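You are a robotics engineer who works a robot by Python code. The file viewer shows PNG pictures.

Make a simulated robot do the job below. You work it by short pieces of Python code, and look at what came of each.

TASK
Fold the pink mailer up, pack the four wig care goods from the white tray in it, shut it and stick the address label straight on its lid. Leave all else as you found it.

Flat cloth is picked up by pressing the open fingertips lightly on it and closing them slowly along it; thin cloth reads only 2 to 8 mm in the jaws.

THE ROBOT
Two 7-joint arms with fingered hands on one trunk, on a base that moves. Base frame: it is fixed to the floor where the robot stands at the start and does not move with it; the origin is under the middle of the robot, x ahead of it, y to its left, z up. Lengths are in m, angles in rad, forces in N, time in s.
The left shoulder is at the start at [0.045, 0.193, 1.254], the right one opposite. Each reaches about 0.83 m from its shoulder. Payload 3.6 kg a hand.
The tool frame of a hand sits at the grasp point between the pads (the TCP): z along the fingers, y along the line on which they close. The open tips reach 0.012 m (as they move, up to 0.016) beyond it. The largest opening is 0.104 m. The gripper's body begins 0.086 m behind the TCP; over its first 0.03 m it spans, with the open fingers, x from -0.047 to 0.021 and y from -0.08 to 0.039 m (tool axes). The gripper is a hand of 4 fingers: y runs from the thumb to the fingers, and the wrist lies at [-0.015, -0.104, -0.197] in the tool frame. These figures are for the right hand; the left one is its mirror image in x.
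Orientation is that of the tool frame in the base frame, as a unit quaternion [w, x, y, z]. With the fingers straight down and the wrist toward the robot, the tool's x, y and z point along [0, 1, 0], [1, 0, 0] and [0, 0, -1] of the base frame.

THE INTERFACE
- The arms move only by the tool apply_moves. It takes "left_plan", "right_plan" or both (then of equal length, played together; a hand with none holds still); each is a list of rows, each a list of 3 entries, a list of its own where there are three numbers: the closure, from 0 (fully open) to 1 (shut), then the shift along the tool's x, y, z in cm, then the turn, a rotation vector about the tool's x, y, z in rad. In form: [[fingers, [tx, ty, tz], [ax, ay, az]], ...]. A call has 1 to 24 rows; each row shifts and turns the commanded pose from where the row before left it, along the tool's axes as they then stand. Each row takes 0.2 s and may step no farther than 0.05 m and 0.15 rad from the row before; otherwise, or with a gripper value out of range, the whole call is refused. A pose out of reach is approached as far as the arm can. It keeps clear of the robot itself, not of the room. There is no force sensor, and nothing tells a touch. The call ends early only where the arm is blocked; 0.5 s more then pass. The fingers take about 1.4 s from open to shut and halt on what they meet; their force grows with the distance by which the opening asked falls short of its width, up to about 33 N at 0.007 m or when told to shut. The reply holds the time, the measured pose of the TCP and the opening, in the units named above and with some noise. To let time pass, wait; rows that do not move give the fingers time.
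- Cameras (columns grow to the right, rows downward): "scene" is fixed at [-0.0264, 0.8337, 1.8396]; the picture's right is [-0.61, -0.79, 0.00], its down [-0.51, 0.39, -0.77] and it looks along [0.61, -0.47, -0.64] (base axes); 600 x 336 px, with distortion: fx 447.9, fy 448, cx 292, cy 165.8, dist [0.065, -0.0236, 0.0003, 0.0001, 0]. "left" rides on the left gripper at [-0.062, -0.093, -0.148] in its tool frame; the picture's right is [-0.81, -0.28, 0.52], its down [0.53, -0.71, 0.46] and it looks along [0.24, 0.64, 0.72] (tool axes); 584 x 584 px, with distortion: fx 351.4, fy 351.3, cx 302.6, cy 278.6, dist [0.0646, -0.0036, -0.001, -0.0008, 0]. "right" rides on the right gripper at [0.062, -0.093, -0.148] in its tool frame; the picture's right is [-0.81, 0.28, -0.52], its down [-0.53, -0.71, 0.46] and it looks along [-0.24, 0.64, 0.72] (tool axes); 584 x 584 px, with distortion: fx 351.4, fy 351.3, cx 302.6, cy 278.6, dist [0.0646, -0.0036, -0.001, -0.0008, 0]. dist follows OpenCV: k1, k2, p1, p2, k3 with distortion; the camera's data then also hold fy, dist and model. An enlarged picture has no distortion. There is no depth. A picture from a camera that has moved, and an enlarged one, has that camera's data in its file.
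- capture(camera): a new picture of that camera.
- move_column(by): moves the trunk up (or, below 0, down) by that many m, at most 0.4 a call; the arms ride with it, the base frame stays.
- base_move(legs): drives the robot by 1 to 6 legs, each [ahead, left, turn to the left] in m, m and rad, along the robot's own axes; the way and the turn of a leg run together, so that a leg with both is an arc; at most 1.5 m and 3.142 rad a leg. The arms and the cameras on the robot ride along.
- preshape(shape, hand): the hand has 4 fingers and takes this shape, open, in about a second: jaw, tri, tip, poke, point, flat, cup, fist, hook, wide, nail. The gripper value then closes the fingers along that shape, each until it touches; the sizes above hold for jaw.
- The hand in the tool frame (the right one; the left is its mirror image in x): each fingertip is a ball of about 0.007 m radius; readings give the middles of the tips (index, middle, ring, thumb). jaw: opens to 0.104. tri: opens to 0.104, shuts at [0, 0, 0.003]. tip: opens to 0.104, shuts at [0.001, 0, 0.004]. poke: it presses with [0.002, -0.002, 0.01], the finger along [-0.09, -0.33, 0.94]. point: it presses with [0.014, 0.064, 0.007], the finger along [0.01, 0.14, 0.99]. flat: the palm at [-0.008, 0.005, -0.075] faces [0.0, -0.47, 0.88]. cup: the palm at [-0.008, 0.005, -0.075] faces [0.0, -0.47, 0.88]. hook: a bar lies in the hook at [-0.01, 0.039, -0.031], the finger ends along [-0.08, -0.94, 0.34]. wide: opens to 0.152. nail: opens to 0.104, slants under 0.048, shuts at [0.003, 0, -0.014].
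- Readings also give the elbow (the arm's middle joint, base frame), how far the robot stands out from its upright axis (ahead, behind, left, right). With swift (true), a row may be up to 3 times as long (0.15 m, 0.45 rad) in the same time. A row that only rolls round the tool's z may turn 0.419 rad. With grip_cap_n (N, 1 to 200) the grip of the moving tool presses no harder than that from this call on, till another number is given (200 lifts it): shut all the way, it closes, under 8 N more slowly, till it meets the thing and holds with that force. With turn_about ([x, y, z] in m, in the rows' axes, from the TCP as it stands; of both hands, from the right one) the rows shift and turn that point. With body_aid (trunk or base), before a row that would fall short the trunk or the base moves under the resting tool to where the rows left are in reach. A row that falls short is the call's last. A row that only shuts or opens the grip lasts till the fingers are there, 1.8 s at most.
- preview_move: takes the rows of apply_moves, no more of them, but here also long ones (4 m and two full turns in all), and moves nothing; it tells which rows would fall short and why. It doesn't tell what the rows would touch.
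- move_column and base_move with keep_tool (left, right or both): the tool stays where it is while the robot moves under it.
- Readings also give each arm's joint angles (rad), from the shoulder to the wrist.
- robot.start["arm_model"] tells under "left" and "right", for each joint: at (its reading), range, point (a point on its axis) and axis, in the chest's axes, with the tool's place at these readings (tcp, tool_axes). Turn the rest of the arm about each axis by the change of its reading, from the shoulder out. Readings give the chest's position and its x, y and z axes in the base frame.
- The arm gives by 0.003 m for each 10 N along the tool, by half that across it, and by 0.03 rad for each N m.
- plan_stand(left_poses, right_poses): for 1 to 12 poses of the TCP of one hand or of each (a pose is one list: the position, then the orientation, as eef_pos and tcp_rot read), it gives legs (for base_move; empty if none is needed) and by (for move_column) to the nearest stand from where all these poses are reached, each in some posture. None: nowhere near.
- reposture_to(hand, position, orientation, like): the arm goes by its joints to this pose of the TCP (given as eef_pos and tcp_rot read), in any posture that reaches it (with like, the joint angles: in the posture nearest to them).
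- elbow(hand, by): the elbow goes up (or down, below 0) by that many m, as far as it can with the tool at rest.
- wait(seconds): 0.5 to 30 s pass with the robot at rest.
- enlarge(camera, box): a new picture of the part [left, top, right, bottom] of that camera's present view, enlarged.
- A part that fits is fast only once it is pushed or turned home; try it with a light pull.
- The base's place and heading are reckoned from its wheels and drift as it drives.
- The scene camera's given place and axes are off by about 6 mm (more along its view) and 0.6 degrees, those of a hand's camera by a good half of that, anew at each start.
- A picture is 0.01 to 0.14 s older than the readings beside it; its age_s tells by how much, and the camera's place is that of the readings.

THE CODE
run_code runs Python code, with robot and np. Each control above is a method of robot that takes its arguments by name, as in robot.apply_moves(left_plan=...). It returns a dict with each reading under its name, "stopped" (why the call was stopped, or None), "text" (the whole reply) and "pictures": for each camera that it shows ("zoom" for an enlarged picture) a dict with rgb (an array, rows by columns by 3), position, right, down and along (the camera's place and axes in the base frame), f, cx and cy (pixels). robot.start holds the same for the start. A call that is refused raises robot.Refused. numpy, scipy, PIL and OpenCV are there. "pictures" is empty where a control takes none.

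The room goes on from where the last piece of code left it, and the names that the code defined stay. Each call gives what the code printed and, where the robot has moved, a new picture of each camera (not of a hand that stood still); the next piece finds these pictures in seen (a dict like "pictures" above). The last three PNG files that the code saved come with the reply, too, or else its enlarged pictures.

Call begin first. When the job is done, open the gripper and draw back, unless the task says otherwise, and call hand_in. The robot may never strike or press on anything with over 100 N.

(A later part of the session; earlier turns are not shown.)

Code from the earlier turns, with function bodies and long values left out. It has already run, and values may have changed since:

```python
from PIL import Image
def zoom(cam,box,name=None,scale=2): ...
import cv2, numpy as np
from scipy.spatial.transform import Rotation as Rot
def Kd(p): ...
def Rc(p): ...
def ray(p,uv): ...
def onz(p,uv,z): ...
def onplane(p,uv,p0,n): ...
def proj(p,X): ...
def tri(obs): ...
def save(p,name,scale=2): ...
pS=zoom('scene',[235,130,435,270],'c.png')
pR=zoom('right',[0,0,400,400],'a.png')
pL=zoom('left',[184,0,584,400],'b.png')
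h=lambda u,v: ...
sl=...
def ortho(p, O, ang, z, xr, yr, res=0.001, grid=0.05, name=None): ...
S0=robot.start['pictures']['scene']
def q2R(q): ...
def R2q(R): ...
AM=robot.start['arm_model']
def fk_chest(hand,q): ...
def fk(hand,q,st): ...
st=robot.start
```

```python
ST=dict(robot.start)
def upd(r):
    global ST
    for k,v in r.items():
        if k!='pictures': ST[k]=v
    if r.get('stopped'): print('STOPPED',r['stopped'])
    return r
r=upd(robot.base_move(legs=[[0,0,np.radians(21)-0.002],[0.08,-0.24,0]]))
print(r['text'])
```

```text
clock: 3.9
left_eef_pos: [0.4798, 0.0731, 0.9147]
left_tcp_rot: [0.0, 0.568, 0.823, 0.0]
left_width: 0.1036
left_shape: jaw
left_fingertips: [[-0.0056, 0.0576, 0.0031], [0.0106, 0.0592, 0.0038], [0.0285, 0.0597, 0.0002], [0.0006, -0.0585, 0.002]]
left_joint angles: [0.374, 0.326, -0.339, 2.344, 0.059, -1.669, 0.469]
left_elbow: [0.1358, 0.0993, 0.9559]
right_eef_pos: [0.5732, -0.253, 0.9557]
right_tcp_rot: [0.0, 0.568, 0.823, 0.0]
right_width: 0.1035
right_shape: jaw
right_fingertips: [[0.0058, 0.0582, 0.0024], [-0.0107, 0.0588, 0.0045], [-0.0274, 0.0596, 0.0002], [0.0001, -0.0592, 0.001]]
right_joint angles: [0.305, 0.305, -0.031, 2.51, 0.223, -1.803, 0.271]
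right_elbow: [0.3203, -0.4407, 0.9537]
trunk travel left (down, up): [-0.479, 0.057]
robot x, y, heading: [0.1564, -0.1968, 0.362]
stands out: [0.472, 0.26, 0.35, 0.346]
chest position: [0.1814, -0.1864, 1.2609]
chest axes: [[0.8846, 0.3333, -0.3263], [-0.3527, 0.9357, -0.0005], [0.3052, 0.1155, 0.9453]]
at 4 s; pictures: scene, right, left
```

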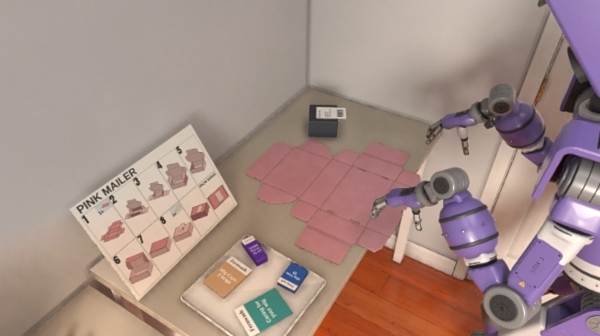

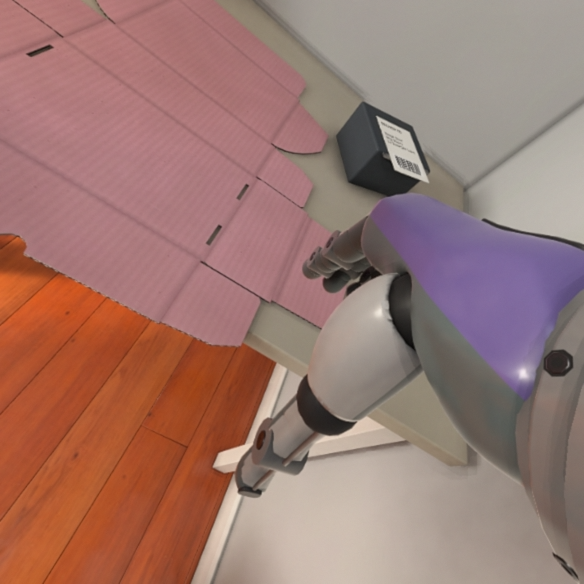

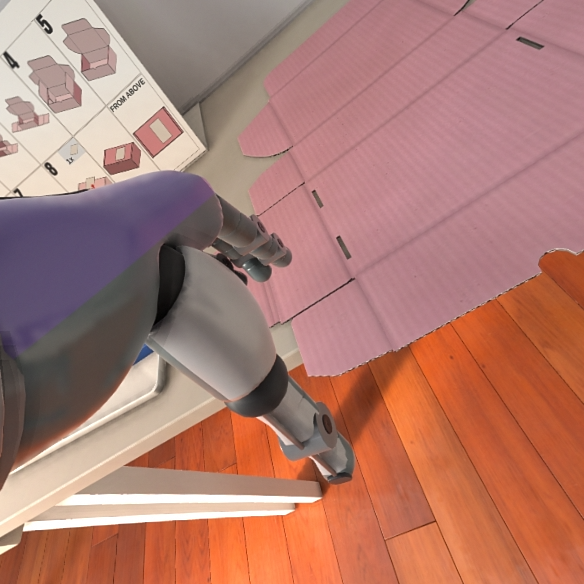

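```python
from scipy.spatial.transform import Slerp
TA=np.radians(21);TO=np.array([0.70,0.0,0.0]);TR=Rot.from_euler('z',TA).as_matrix()
def toT(p): return TR.T@(np.array(p,float)-TO)
def toB(p): return TR@np.array(p,float)+TO
def pose(h,st=None):
    st=st or ST
    return toT(st[h+'_eef_pos']),TR.T@q2R(st[h+'_tcp_rot'])
def picT(p):
    q=dict(p);q['position']=toT(p['position'])
    for k in['right','down','along']: q[k]=TR.T@np.array(p[k])
    return q
def rx(d): return Rot.from_euler('x',d,degrees=True).as_matrix()
def ry(d): return Rot.from_euler('y',d,degrees=True).as_matrix()
def rz(d): return Rot.from_euler('z',d,degrees=True).as_matrix()
RD=np.array([[0,1,0],[1,0,0],[0,0,-1.]]).T   # fingers down, wrist toward the robot
CMD={h:[*pose(h),0.0] for h in['left','right']}
def sync(h=None):
    for k in ([h] if h else ['left','right']):
        CMD[k][0],CMD[k][1]=pose(k)
def interp(a,b,t):
    dr=Rot.from_matrix(a[1].T@b[1]).as_rotvec()
    return [a[0]+(b[0]-a[0])*t,a[1]@Rot.from_rotvec(dr*t).as_matrix(),a[2]+(b[2]-a[2])*t]
def nsteps(a,b,v,w):
    return max(1,int(np.ceil(max(np.linalg.norm(b[0]-a[0])/v,np.linalg.norm(Rot.from_matrix(a[1].T@b[1]).as_rotvec())/w)-1e-6)))
def fill(a,w):
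    w=list(w)+[None]*(3-len(w))
    return [a[0] if w[0] is None else np.array(w[0],float),a[1] if w[1] is None else np.array(w[1],float),a[2] if w[2] is None else float(w[2])]
def row(a,b):
    return [float(np.clip(b[2],0,1)),[float(x) for x in a[1].T@(b[0]-a[0])*100],[float(x) for x in Rot.from_matrix(a[1].T@b[1]).as_rotvec()]]
def expand(L,R,v,w):
    W={k:x for k,x in(('left',L),('right',R)) if x is not None}
    W={k:([x] if isinstance(x,tuple) else list(x)) for k,x in W.items()}
    n=max(len(x) for x in W.values());cur={k:list(CMD[k]) for k in W};seq={k:[cur[k]] for k in W}
    for i in range(n):
        tg={k:(fill(cur[k],W[k][i]) if i<len(W[k]) else cur[k]) for k in W}
        m=max(nsteps(cur[k],tg[k],v,w) for k in W)
        for k in W:
            seq[k]+=[interp(cur[k],tg[k],(j+1)/m) for j in range(m)];cur[k]=tg[k]
    return seq
LAST=None
def report(hs=('left','right')):
    for k in hs:
        p,R=pose(k);e=p-CMD[k][0];er=Rot.from_matrix(R@CMD[k][1].T).as_rotvec()
        print(k,'p',p,'err mm',np.round(e*1000,1),'rot err',np.round(np.degrees(er),1),'w',ST[k+'_width'],'q',np.round(ST[k+'_joint angles'],2))
def move(L=None,R=None,v=0.03,w=0.12,quiet=False,**kw):
    global LAST
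    seq=expand(L,R,v,w);n=len(next(iter(seq.values())))-1
    for s in range(0,n,24):
        e=min(n,s+24)
        args={k+'_plan':[row(q[i],q[i+1]) for i in range(s,e)] for k,q in seq.items()}
        r=upd(robot.apply_moves(**args,**kw));LAST=r
        for k,q in seq.items(): CMD[k]=list(q[e])
        if r.get('stopped'):
            print(r['text'][:600]);report(seq.keys())
            for k in seq: sync(k)
            raise RuntimeError('stopped')
    if not quiet: report(seq.keys())
    return r
def preview(L=None,R=None,v=0.2,w=0.5):
    seq=expand(L,R,v,w)
    args={k+'_plan':[row(q[i],q[i+1]) for i in range(len(q)-1)] for k,q in seq.items()}
    r=robot.preview_move(**args);return r['text']
def cap(cam):
    r=robot.capture(camera=cam);upd(r);return picT(r['pictures'][cam])
def zoom(cam,box,name=None,scale=2):
    r=robot.enlarge(camera=cam,box=[int(x) for x in box]);p=picT(r['pictures']['zoom'])
    if name: save(p,name,scale)
    return p
print(CMD)
r=move(L=((-0.12,0.16,0.98),RD),R=((-0.12,-0.18,0.98),RD))
print(r['text'],r['pictures'].keys())
r=robot.capture(camera='left');print(r['text'],r.keys())
```

```text
{'left': [array([-0.1794,  0.1472,  0.9147]), array([[ 0.0039,  1.    ,  0.    ],
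       [ 1.    , -0.0039,  0.    ],
       [ 0.    ,  0.    , -1.    ]]), 0.0], 'right': [array([-0.209 , -0.1908,  0.9557]), array([[ 0.0039,  1.    ,  0.    ],
       [ 1.    , -0.0039,  0.    ],
       [ 0.    ,  0.    , -1.    ]]), 0.0]}
left p [-0.1199  0.1606  0.9795] err mm [ 0.1  0.6 -0.5] rot err [-0.1  0.1 -0.4] w 0.1036 q [ 0.66  0.29 -0.27  2.23  0.19 -1.84  0.4 ]
right p [-0.1204 -0.1805  0.9807] err mm [-0.4 -0.5  0.7] rot err [-0.1  0.1 -0.2] w 0.1036 q [ 0.63  0.27 -0.12  2.22  0.22 -1.83  0.26]
clock: 5.2
left_eef_pos: [0.5305, 0.107, 0.9795]
left_tcp_rot: [0.0, 0.569, 0.822, -0.001]
left_width: 0.1036
left_shape: jaw
left_fingertips: [[-0.0056, 0.0576, 0.0031], [0.0106, 0.0592, 0.0038], [0.0285, 0.0597, 0.0002], [0.0006, -0.0585, 0.002]]
left_joint angles: [0.665, 0.29, -0.271, 2.232, 0.188, -1.845, 0.401]
left_elbow: [0.2182, 0.1229, 0.9797]
right_eef_pos: [0.6523, -0.2117, 0.9807]
right_tcp_rot: [0.0, 0.568, 0.823, -0.001]
right_width: 0.1036
right_shape: jaw
right_fingertips: [[0.0058, 0.0582, 0.0024], [-0.0107, 0.0588, 0.0045], [-0.0274, 0.0596, 0.0002], [0.0001, -0.0592, 0.001]]
right_joint angles: [0.63, 0.267, -0.119, 2.222, 0.215, -1.833, 0.262]
right_elbow: [0.4053, -0.3937, 0.9732]
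left joints allow a turn about the tool's z of: [4.014, -1.222]
right joints allow a turn about the tool's z of: [1.222, -3.84]
trunk travel left (down, up): [-0.479, 0.057]
robot x, y, heading: [0.1566, -0.1971, 0.362]
stands out: [0.535, 0.26, 0.338, 0.332]
chest position: [0.1822, -0.1889, 1.2611]
chest axes: [[0.8845, 0.3334, -0.3264], [-0.3527, 0.9357, 0.0], [0.3054, 0.1151, 0.9452]] dict_keys([])
taken dict_keys(['stopped', 'text', 'taken', 'pictures'])
at 5 s; pictures: scene, right, left
```

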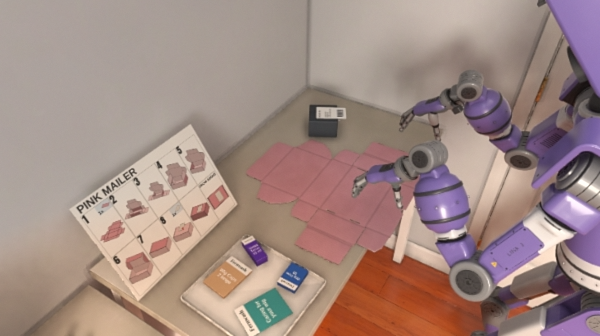

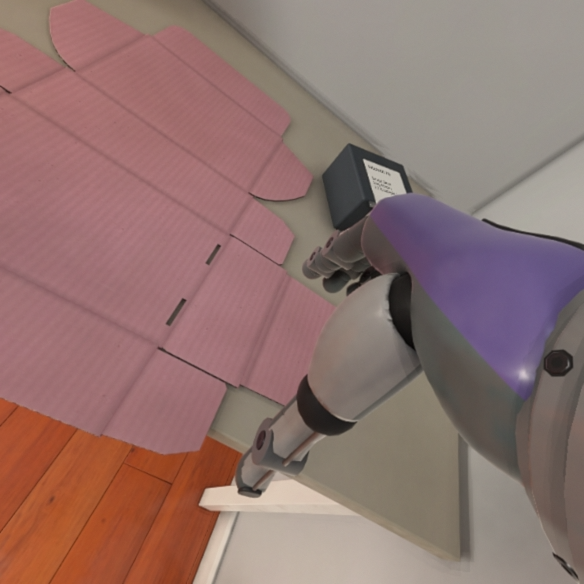

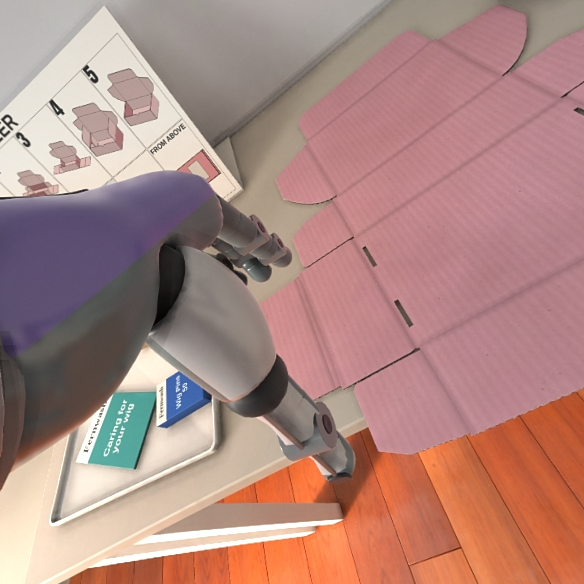

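```python
views=[]
def grab(h):
    r=upd(robot.wait(seconds=0.5))
    p=cap(h);views.append((h,p,pose(h)))
Lp=[((-0.10,0.10,0.98),RD),((-0.05,0.08,0.96),rz(-30)@RD),((-0.10,0.12,1.0),rz(-50)@RD),((-0.12,0.02,0.98),rz(10)@RD),((-0.14,0.08,0.92),ry(-20)@RD),((-0.04,0.10,0.90),rz(-20)@rx(-15)@RD),((-0.10,0.05,1.0),rx(20)@RD),((-0.14,0.16,0.95),rz(-30)@ry(-20)@RD)]
Mi=np.diag([1,-1,1.]);Mx=np.diag([-1,1,1.])
def mir(p,R,b0=0.0): return np.array([p[0],2*b0-p[1],p[2]]),Mi@R@Mx
move(R=((-0.16,-0.26,0.98),RD),quiet=True)
for p,R in Lp:
    move(L=(p,R),quiet=True);grab('left')
move(L=((-0.16,0.24,0.98),RD),quiet=True)
for p,R in Lp:
    move(R=mir(p,R,-0.01),quiet=True);grab('right')
move(R=((-0.16,-0.26,0.98),RD))
ims=[cv2.resize(v[1]['rgb'],(292,292)) for v in views]
Image.fromarray(np.vstack([np.hstack(ims[i*4:i*4+4]) for i in range(4)])).save('a.png')
```

```text
STOPPED stopped in row 7 (right hand): the arm was blocked; the commanded pose is now the measured one
clock: 39.8
left_eef_pos: [0.4651, 0.1682, 0.98]
left_tcp_rot: [0.0, 0.566, 0.824, -0.003]
left_width: 0.1036
left_shape: jaw
left_fingertips: [[-0.0056, 0.0576, 0.0031], [0.0106, 0.0592, 0.0038], [0.0285, 0.0597, 0.0002], [0.0006, -0.0585, 0.002]]
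left_joint angles: [1.157, 1.26, -1.054, 2.363, 0.705, -1.274, 1.138]
left_elbow: [0.12, 0.3057, 1.1839]
right_eef_pos: [0.6337, -0.2096, 0.9522]
right_tcp_rot: [0.062, 0.345, 0.925, 0.148]
right_width: 0.1037
right_shape: jaw
right_fingertips: [[0.0058, 0.0582, 0.0024], [-0.0107, 0.0588, 0.0045], [-0.0274, 0.0596, 0.0002], [0.0001, -0.0592, 0.001]]
right p [-0.137  -0.1719  0.9522] err mm [3.  8.1 2.2] rot err [-1.4  1.  -2. ] w 0.1037 q [ 0.78  1.25 -0.88  2.26  0.45 -0.64  0.78]
Traceback (most recent call last):
  File "code10", line 14, in <module>
    move(R=mir(p,R,-0.01),quiet=True);grab('right')
    ~~~~^^^^^^^^^^^^^^^^^^^^^^^^^^^^^
  File "code9", line 57, in move
    raise RuntimeError('stopped')
RuntimeError: stopped
at 40 s; pictures: scene, right, left
```

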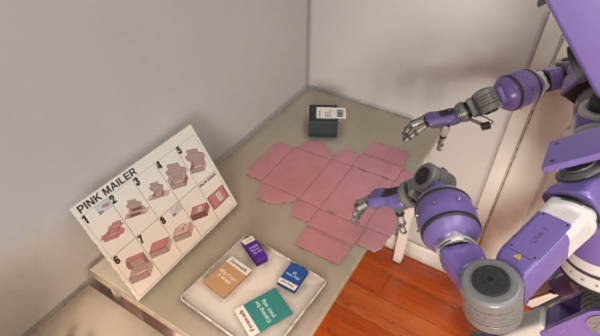

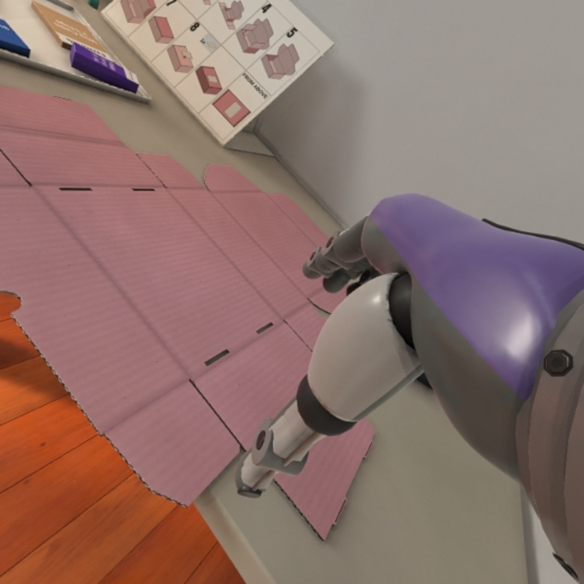

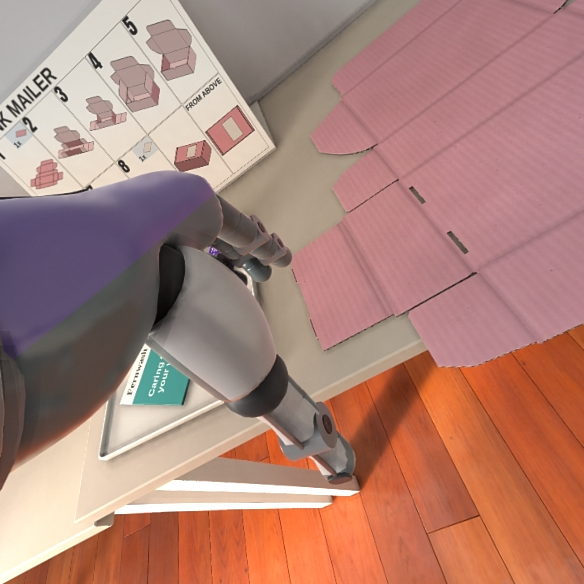

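```python
print(LAST['text'][600:])
print(toT(ST['right_elbow']),toT(ST['left_elbow']),toT(ST['chest position']))
p,R,pts,axs=fk('right',ST['right_joint angles'],ST);print(np.array([toT(x) for x in pts]))
zoom('scene',[400,0,600,170],'a.png')
```

```text
right_joint angles: [0.782, 1.248, -0.883, 2.265, 0.45, -0.637, 0.782]
right_elbow: [0.4345, -0.6043, 1.1541]
right joints allow a turn about the tool's z of: [2.094, -0.349]
trunk travel left (down, up): [-0.479, 0.057]
robot x, y, heading: [0.1566, -0.1971, 0.362]
stands out: [0.514, 0.26, 0.552, 0.553]
chest position: [0.1811, -0.1862, 1.2606]
chest axes: [[0.8844, 0.3331, -0.327], [-0.3528, 0.9357, -0.0008], [0.3057, 0.1161, 0.945]]
stopped in row 7 (right hand): the arm was blocked; the commanded pose is now the measured one
[-0.4644 -0.469   1.1541] [-0.4319  0.4932  1.1839] [-0.5512  0.0121  1.2606]
[[-0.533  -0.1126  1.2542]
 [-0.5334 -0.1806  1.2542]
 [-0.521  -0.2694  1.2275]
 [-0.4662 -0.4698  1.1541]
 [-0.3913 -0.4137  1.1301]
 [-0.2736 -0.2587  1.1079]
 [-0.2335 -0.2378  1.0767]]
at 40 s; pictures: a.png
```

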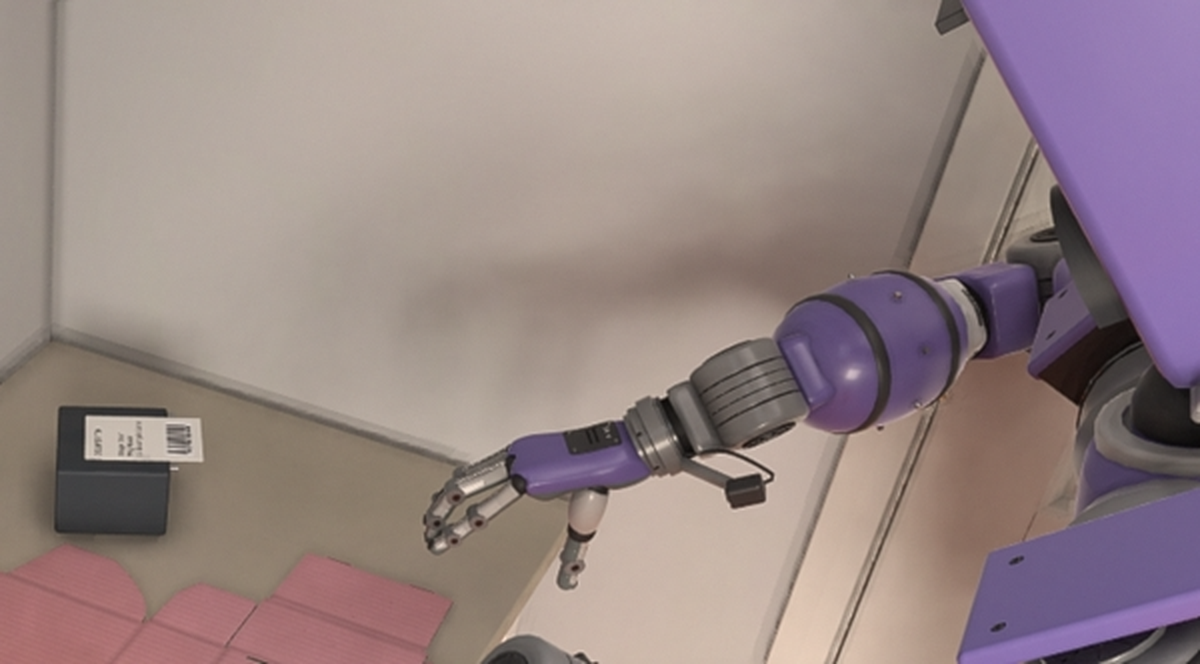

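```python
r=upd(robot.elbow(hand='right',by=-0.15));print(toT(ST['right_elbow']),ST['stands out'])
r=upd(robot.elbow(hand='left',by=-0.15));print(toT(ST['left_elbow']),ST['stands out'])
print(len(views))
# finish calibration data before driving
sync();grab('right')
SC=zoom('scene',[235,130,435,270])
move(R=((-0.14,-0.22,0.98),RD))
print(toT(ST['right_elbow']),ST['stands out'])
ims=[cv2.resize(v[1]['rgb'],(292,292)) for v in views]
Image.fromarray(np.vstack([np.hstack(ims[i*4:i*4+4]) for i in range(4)])).save('a.png')
```

```text
STOPPED stopped (right hand): the arm was blocked; the commanded pose is now the measured one
[-0.4668 -0.4718  1.1518] [0.514, 0.26, 0.552, 0.553]
[-0.4573  0.4095  1.0309] [0.514, 0.26, 0.477, 0.553]
15
right p [-0.1401 -0.2207  0.9813] err mm [-0.1 -0.7  1.3] rot err [ 0.  -0.3 -0.2] w 0.1037 q [ 0.94  1.12 -0.76  2.29  0.7  -1.36  0.99]
[-0.4303 -0.4529  1.1377] [0.514, 0.26, 0.478, 0.539]
at 44 s; pictures: scene, right, a.png
```

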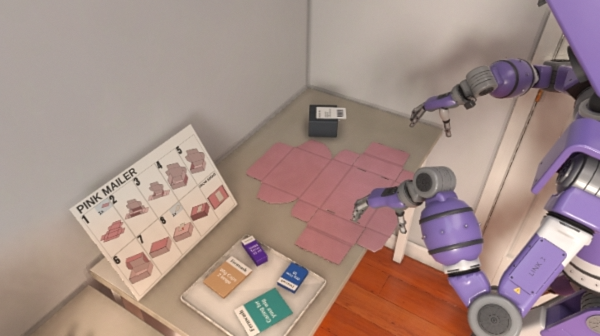

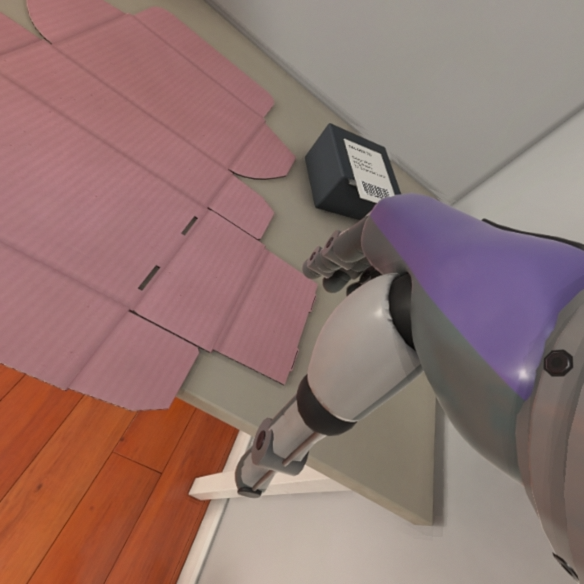

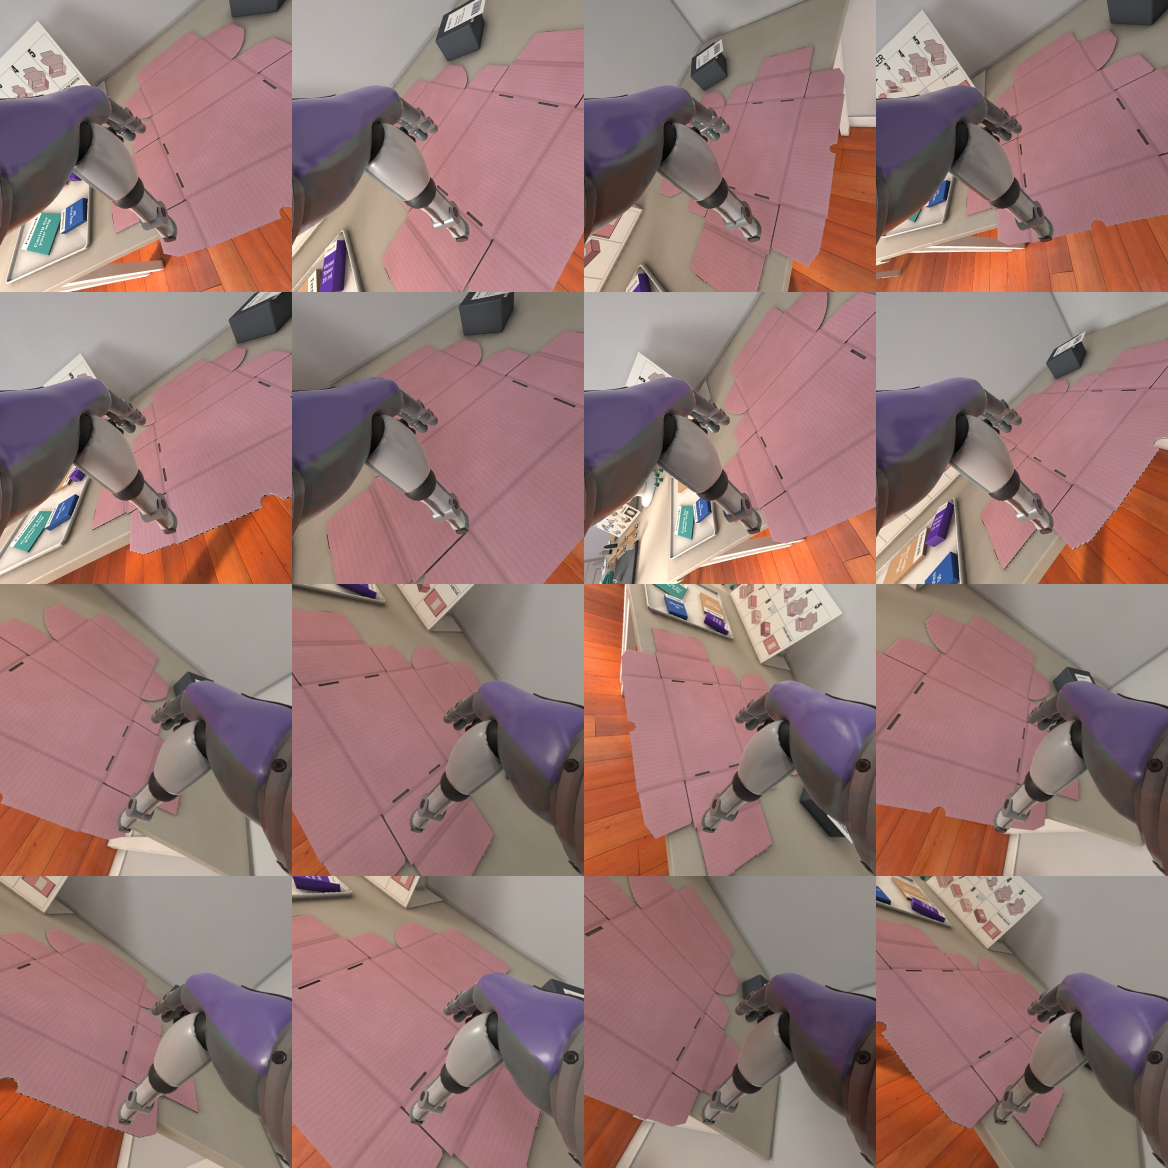

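```python
r=upd(robot.base_move(legs=[[0,0.08,0]]));sync()
print(toT(ST['chest position']),ST['robot x, y, heading'])
r=upd(robot.elbow(hand='right',by=-0.12));print(toT(ST['right_elbow']),ST['stands out']);sync()
slots0={'LB':toT([0.6947,0.125,0.806]),'LF':toT([0.6163,0.0944,0.806]),'RB':toT([0.7824,-0.096,0.806]),'RF':toT([0.7032,-0.1258,0.806])}
def pinkness(rgb):
    f=rgb.astype(float);return (f[...,0]-f[...,1])
def slotdet(p,X,rad=0.028):
    uv=proj(p,X)[0];H,W=p['rgb'].shape[:2]
    d=np.linalg.norm(X-p['position']);rp=int(p['f']*rad/d)+4
    if (X-p['position'])@p['along']<0 or not(5<uv[0]<W-5 and 5<uv[1]<H-5): return None
    x0,x1,y0,y1=max(0,int(uv[0])-rp),min(W,int(uv[0])+rp),max(0,int(uv[1])-rp),min(H,int(uv[1])+rp)
    g=p['rgb'][y0:y1,x0:x1,0].astype(float);bg=np.median(g)
    m=(g<bg*0.72).astype(np.uint8);n,lab,stt,cen=cv2.connectedComponentsWithStats(m)
    best=None
    for i in range(1,n):
        x,y,w_,h_,a=stt[i]
        if x==0 or y==0 or x+w_==x1-x0 or y+h_==y1-y0 or a<12: continue
        mm=cv2.dilate((lab==i).astype(np.uint8),np.ones((3,3)))>0
        wt=np.clip((bg-g)/(0.4*bg),0,1)*mm;yy,xx=np.indices(g.shape)
        c=np.array([(wt*xx).sum(),(wt*yy).sum()])/wt.sum()+[x0,y0]
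        if best is None or np.linalg.norm(c-uv)<np.linalg.norm(best-uv): best=c
    return best
obs=[]
for i,(h,p,ps) in enumerate(views):
    for k,X in slots0.items():
        c=slotdet(p,X)
        if c is not None: obs.append((i,k,c))
print(len(obs))
from scipy.optimize import least_squares
keys=list(slots0)
def corr(p,x):
    q=dict(p);R=Rc(p);q['position']=p['position']+R@x[:3];R2=R@Rot.from_rotvec(x[3:6]).as_matrix()
    q['right'],q['down'],q['along']=R2.T;return q
def res(x):
    out=[]
    for i,k,c in obs:
        h,p,_=views[i];q=corr(p,x[:6] if h=='left' else x[6:12]);j=keys.index(k)
        out+=list(proj(q,x[12+3*j:15+3*j])[0]-c)
    return np.r_[out,x[:3]/0.01,x[6:9]/0.01]
x0=np.r_[np.zeros(12),np.concatenate([slots0[k] for k in keys])]
s=least_squares(res,x0,loss='soft_l1',x_scale=0.01)
print(s.x[:6],s.x[6:12]);print(s.x[12:].reshape(4,3));print(np.round(s.fun[:-6].reshape(-1,2),1).tolist())
```

```text
[-0.5504  0.0902  1.2608] [0.1307, -0.1213, 0.364]
[-0.4448 -0.2976  1.025 ] [0.514, 0.26, 0.478, 0.462]
55
[ 0.0004  0.0028  0.0019 -0.0024  0.0131  0.0024] [ 0.0061 -0.0031 -0.0037 -0.0035 -0.0074  0.0108]
[[ 0.0387  0.1185  0.8032]
 [-0.0449  0.1189  0.8037]
 [ 0.0373 -0.1196  0.8024]
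 [-0.0459 -0.1194  0.8026]]
[[0.3, -0.7], [0.9, -0.3], [1.3, -0.4], [-0.4, 0.4], [-0.3, -0.0], [-0.9, 0.7], [-1.7, 0.6], [0.4, 0.4], [-0.2, -0.5], [-0.1, -0.6], [0.3, -0.4], [0.8, -0.2], [1.3, -0.5], [1.9, -0.7], [-1.4, 0.4], [-1.1, 0.4], [-1.2, 0.5], [-0.2, -0.0], [-0.4, -0.3], [-0.3, -0.6], [-0.3, -0.8], [0.5, 0.6], [0.3, 0.4], [0.7, 0.3], [0.2, 0.5], [-0.2, 0.5], [-0.4, 0.4], [-0.6, 0.3], [-0.6, 0.1], [-0.2, -0.1], [-0.3, -0.2], [-0.5, -0.3], [-0.5, -0.3], [-0.6, -0.2], [-0.7, -0.4], [-0.3, -0.2], [-1.3, 0.0], [0.1, 1.5], [-0.2, 1.0], [-0.1, 1.2], [-0.1, 1.0], [2.0, -0.7], [0.8, -0.4], [0.6, -1.0], [0.7, 0.0], [0.6, -0.4], [2.7, -1.6], [0.2, 0.5], [-2.2, 0.3], [-0.7, 0.8], [-0.6, 0.9], [1.7, -0.3], [1.2, -0.7], [0.8, -0.3], [0.7, -0.5]]
at 47 s; pictures: scene, right, left
```

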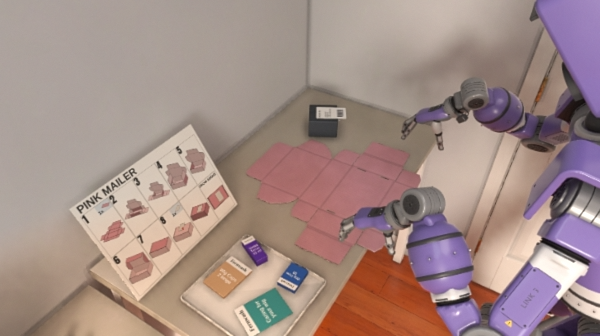

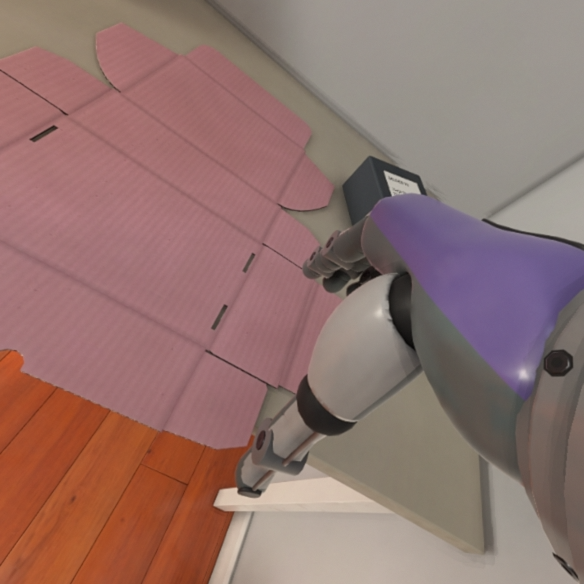

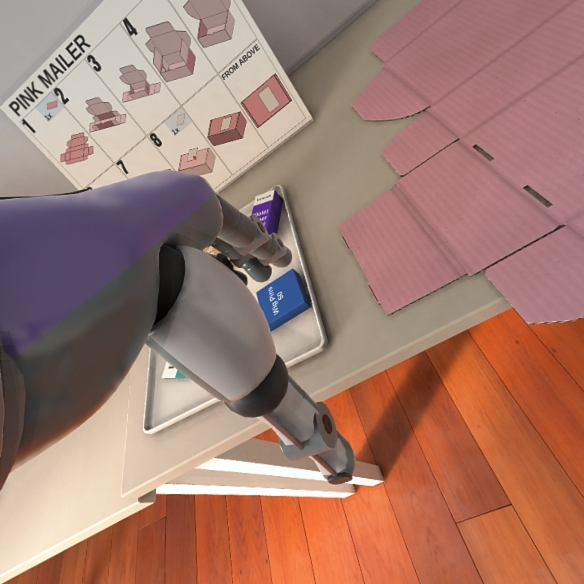

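```python
CC={'left':s.x[:6].copy(),'right':s.x[6:12].copy(),'scene':np.zeros(6)}
SL={k:s.x[12+3*j:15+3*j].copy() for j,k in enumerate(keys)}
def rawzoom(cam,box):
    r=robot.enlarge(camera=cam,box=[int(x) for x in box]);return picT(r['pictures']['zoom'])
def cap(cam):
    r=robot.capture(camera=cam);return corr(picT(r['pictures'][cam]),CC[cam])
def zoom(cam,box,name=None,scale=2):
    p=corr(rawzoom(cam,box),CC[cam])
    if name: save(p,name,scale)
    return p
def ortho(p,z,xr,yr,res=0.001,grid=0.05,name=None):
    A=np.arange(xr[1],xr[0],-res);B=np.arange(yr[1],yr[0],-res)
    AA,BB=np.meshgrid(A,B,indexing='ij')
    X=np.stack([AA,BB,AA*0+z],-1).reshape(-1,3)
    Xc=(X-p['position'])@Rc(p);bad=(Xc[:,2]<0.02)|(np.hypot(Xc[:,0],Xc[:,1])>1.5*Xc[:,2])
    uv=proj(p,X);uv[bad]=-100;uv=uv.reshape(len(A),len(B),2).astype(np.float32)
    im=cv2.remap(p['rgb'],uv[...,0],uv[...,1],cv2.INTER_CUBIC)
    if grid:
        for a in np.arange(np.ceil(xr[0]/grid),np.floor(xr[1]/grid)+1)*grid:
            i=int(round((xr[1]-a)/res)); cv2.putText(im,'%.2f'%a,(2,i+4),0,0.4,(0,255,255),1)
            for b in np.arange(np.ceil(yr[0]/grid),np.floor(yr[1]/grid)+1)*grid:
                j=int(round((yr[1]-b)/res)); cv2.circle(im,(j,i),1,(0,255,255),-1)
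        for b in np.arange(np.ceil(yr[0]/grid),np.floor(yr[1]/grid)+1)*grid:
            j=int(round((yr[1]-b)/res)); cv2.putText(im,'%.2f'%b,(j-16,12),0,0.4,(0,255,255),1)
    if name: Image.fromarray(im).save(name)
    return im
for h in['left','right']:
    for rep in range(2):
        p=cap(h)
        for k,X in SL.items():
            c=slotdet(p,X)
            if c is not None: print(h,k,onz(p,c,0.803)-X)
ps=rawzoom('scene',[240,130,440,270]);so={k:slotdet(ps,X) for k,X in SL.items()};print(so)
def res2(x): return np.r_[np.concatenate([proj(corr(ps,x),SL[k])[0]-so[k] for k in SL])/0.5,x[:3]/np.array([.006,.006,.01]),x[3:]/0.01]
s2=least_squares(res2,np.zeros(6),x_scale=0.01);print(s2.x,s2.fun);CC['scene']=s2.x
ortho(corr(picT(pS),CC['scene']),0.803,(-0.2,0.42),(-0.32,0.32),res=0.0005,grid=0.02,name='b.png')
v=views[10];ortho(corr(v[1],CC['right']),0.803,(-0.2,0.42),(-0.32,0.32),res=0.0005,grid=0.02,name='a.png')
```

```text
left LB [-0.0027  0.001  -0.0002]
left LF [-0.0019  0.0009 -0.0007]
left LB [-0.0027  0.001  -0.0002]
left LF [-0.0019  0.0009 -0.0007]
right LB [ 0.0005  0.0009 -0.0002]
right RB [-0.0002  0.0007  0.0006]
right RF [-0.0001  0.0005  0.0004]
right LB [ 0.0005  0.0009 -0.0002]
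right RB [-0.0002  0.0007  0.0006]
right RF [-0.0002  0.0005  0.0004]
{'LB': array([277.9754, 193.3917]), 'LF': array([331.3415, 218.1322]), 'RB': array([351.869 ,  94.1094]), 'RF': array([404.3563, 113.0395])}
[ 0.0052 -0.0083  0.0074 -0.0117 -0.0005  0.0049] [-3.0377 -0.1142  3.3318 -1.8072  0.045   0.5474 -0.3462  1.4278  0.8714 -1.3783  0.7376 -1.1665 -0.049   0.4868]
at 47 s; pictures: b.png, a.png
```

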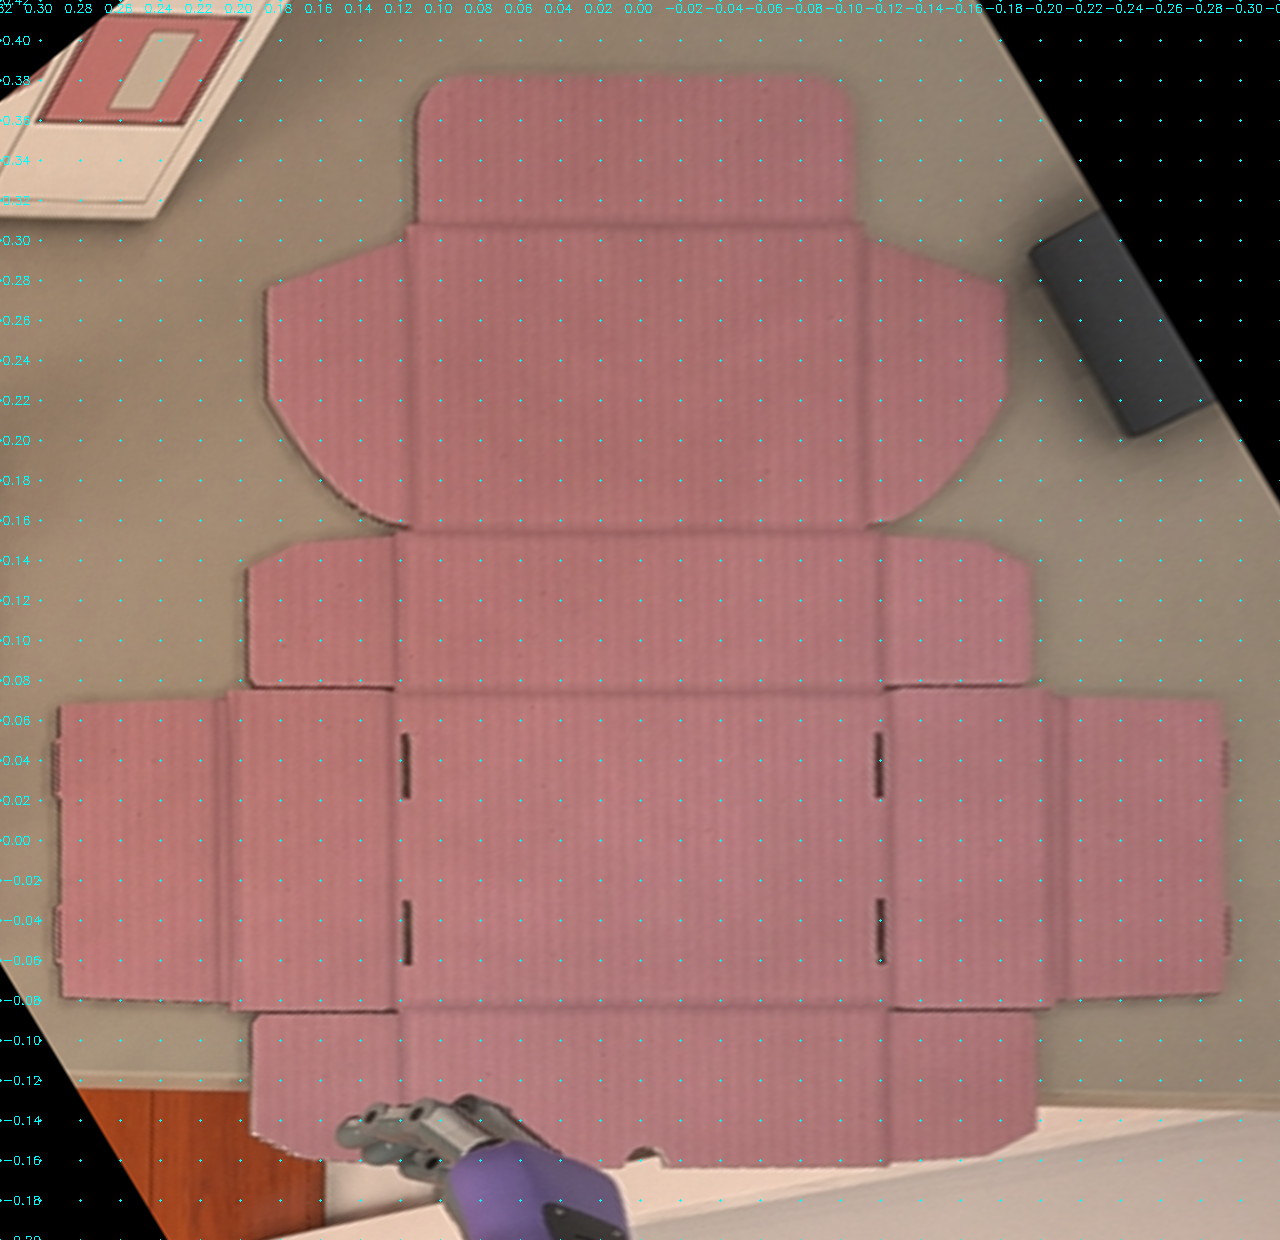

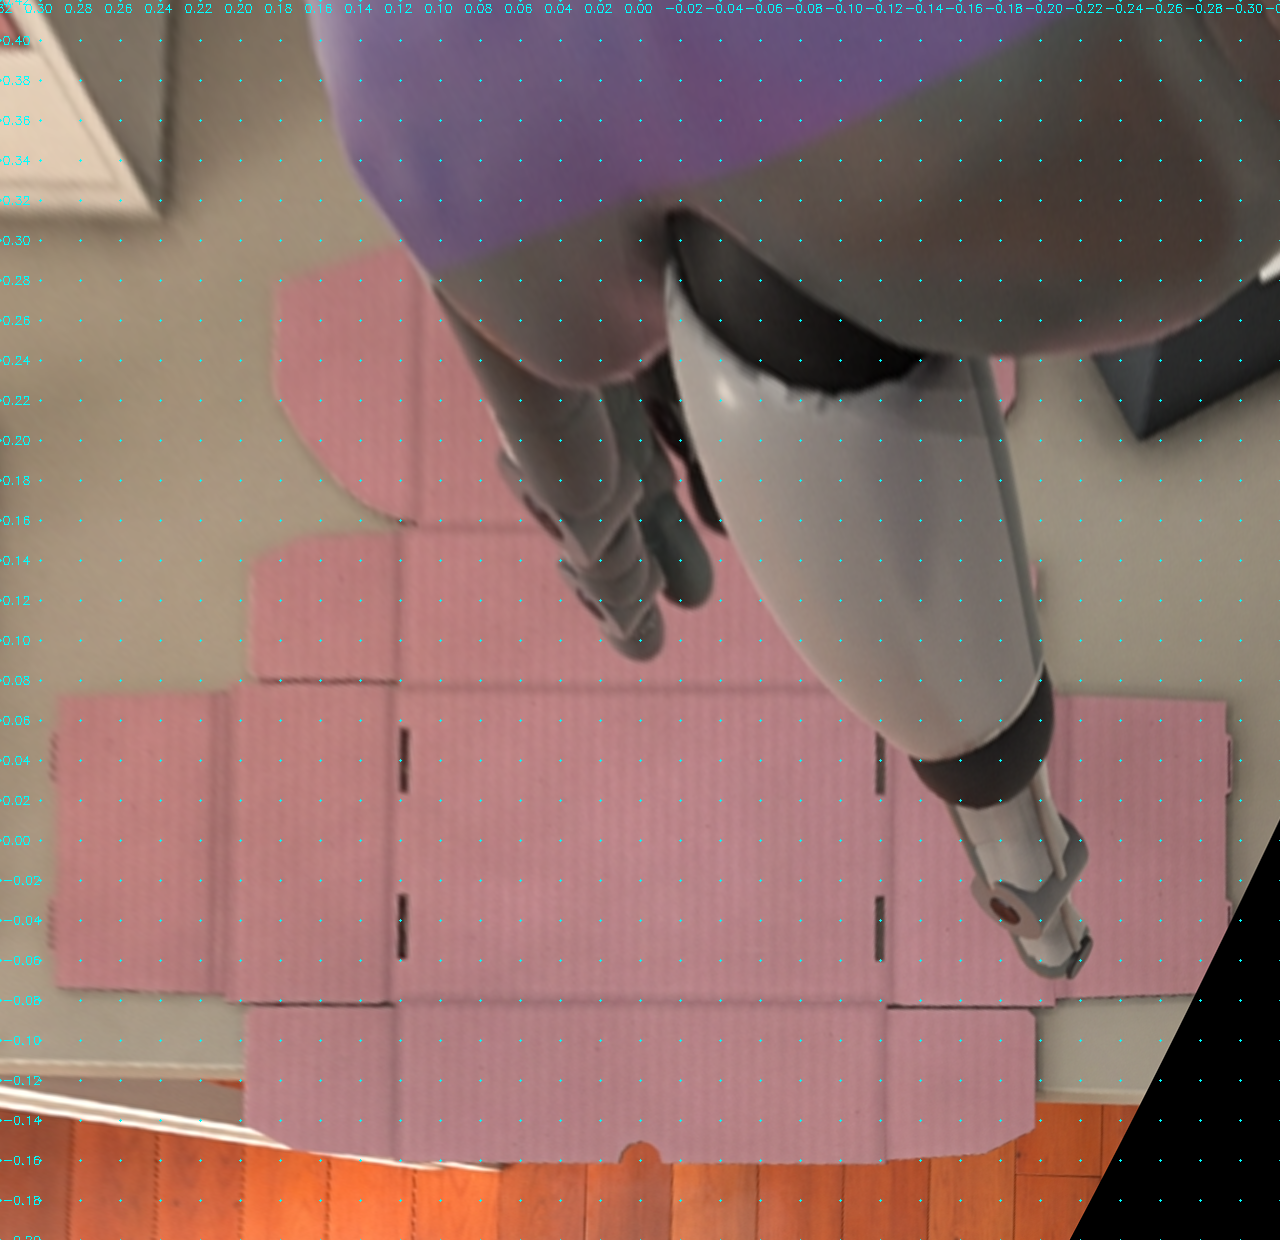

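```python
move(L=((-0.2,0.30,0.98),RD),R=((-0.08,-0.10,0.98),RD))
def box_around(X,w=100,cam=None):
    p=corr(picT(robot.start['pictures']['scene']),CC['scene']);uv=proj(p,X)[0];hh=w*0.56
    x0=np.clip(uv[0]-w/2,0,600-w);y0=np.clip(uv[1]-hh/2,0,336-hh)
    return [x0,y0,x0+w,y0+hh]
def shape(h,sh):
    r=upd(robot.preshape(shape=sh,hand=h));CMD[h][2]=0.0;return r
tiles=[];FT={}
for sh in ['jaw','tip','poke','point','flat','hook','nail','wide']:
    shape('right',sh)
    for c in ([0,1] if sh in('jaw','tip','nail','flat') else [0]):
        if c: move(R=(None,None,c),quiet=True)
        FT[sh,c]=np.array(ST['right_fingertips']);print(sh,c,ST['right_fingertips'],ST['right_width'])
        p=zoom('scene',box_around(pose('right')[0]+[-0.03,0,0.06],130));im=p['rgb'][:,100:500].copy();cv2.putText(im,sh+str(c),(5,20),0,0.7,(255,255,0),2);tiles.append(im)
    if c: move(R=(None,None,0),quiet=True)
shape('right','jaw')
Image.fromarray(np.vstack([np.hstack(tiles[i*4:i*4+4]) for i in range(3)])).save('a.png')
```

```text
left p [-0.1985  0.3007  0.9789] err mm [ 1.5  0.7 -1.1] rot err [-0.2  0.   0.2] w 0.1036 q [ 0.43  0.75 -0.19  2.51  0.5  -1.72  0.7 ]
right p [-0.0788 -0.1003  0.9791] err mm [ 1.2 -0.3 -0.9] rot err [-0.1 -0.1 -0.2] w 0.1037 q [ 0.8   0.54 -0.38  2.07  0.42 -1.67  0.55]
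jaw 0 [[0.0058, 0.0582, 0.0024], [-0.0107, 0.0588, 0.0045], [-0.0274, 0.0596, 0.0002], [0.0001, -0.0592, 0.001]] 0.1037
jaw 1 [[0.0056, 0.0027, 0.0032], [-0.0114, 0.0031, 0.0042], [-0.0275, 0.0036, -0.001], [0.0003, -0.0084, 0.0028]] 0.0
tip 0 [[0.0001, 0.0587, 0.0019], [-0.0096, -0.0035, -0.0429], [-0.026, -0.0071, -0.0534], [-0.0003, -0.0593, 0.0018]] 0.0971
tip 1 [[0.0014, 0.0026, 0.0036], [-0.009, -0.0038, -0.047], [-0.0247, -0.0065, -0.0557], [-0.0002, -0.01, 0.0038]] 0.0
poke 0 [[0.0023, 0.003, 0.004], [-0.009, -0.003, -0.0419], [-0.0251, -0.0068, -0.049], [0.0098, 0.001, -0.039]] 0.0002
point 0 [[0.0134, 0.0595, 0.0014], [-0.01, -0.0072, -0.0551], [-0.025, -0.0111, -0.0567], [0.0193, 0.0331, -0.0277]] 0.0002
flat 0 [[0.011, 0.0903, -0.0181], [-0.0113, 0.0983, -0.0117], [-0.0315, 0.0892, -0.0151], [0.0423, 0.0558, -0.0466]] 0.0002
flat 1 [[0.011, 0.0932, -0.0206], [-0.0112, 0.1064, -0.0194], [-0.0329, 0.0963, -0.024], [0.0383, 0.0563, -0.0467]] 0.0002
hook 0 [[0.008, 0.0351, -0.0148], [-0.0101, 0.0403, -0.0079], [-0.0283, 0.0325, -0.0148], [0.0487, 0.0488, -0.0419]] 0.0401
nail 0 [[0.0004, 0.0567, 0.0027], [-0.0079, -0.0018, -0.0421], [-0.0255, -0.0055, -0.0525], [0.004, -0.0565, 0.0035]] 0.0981
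nail 1 [[0.0044, 0.0054, -0.0127], [-0.0088, -0.004, -0.0478], [-0.0246, -0.0069, -0.0547], [0.0038, -0.007, -0.0142]] 0.0
wide 0 [[0.0046, 0.0813, -0.0141], [-0.0108, 0.0786, -0.0102], [-0.0286, 0.0739, -0.011], [-0.0001, -0.0831, -0.0142]] 0.1495
at 83 s; pictures: scene, right, left, a.png
```

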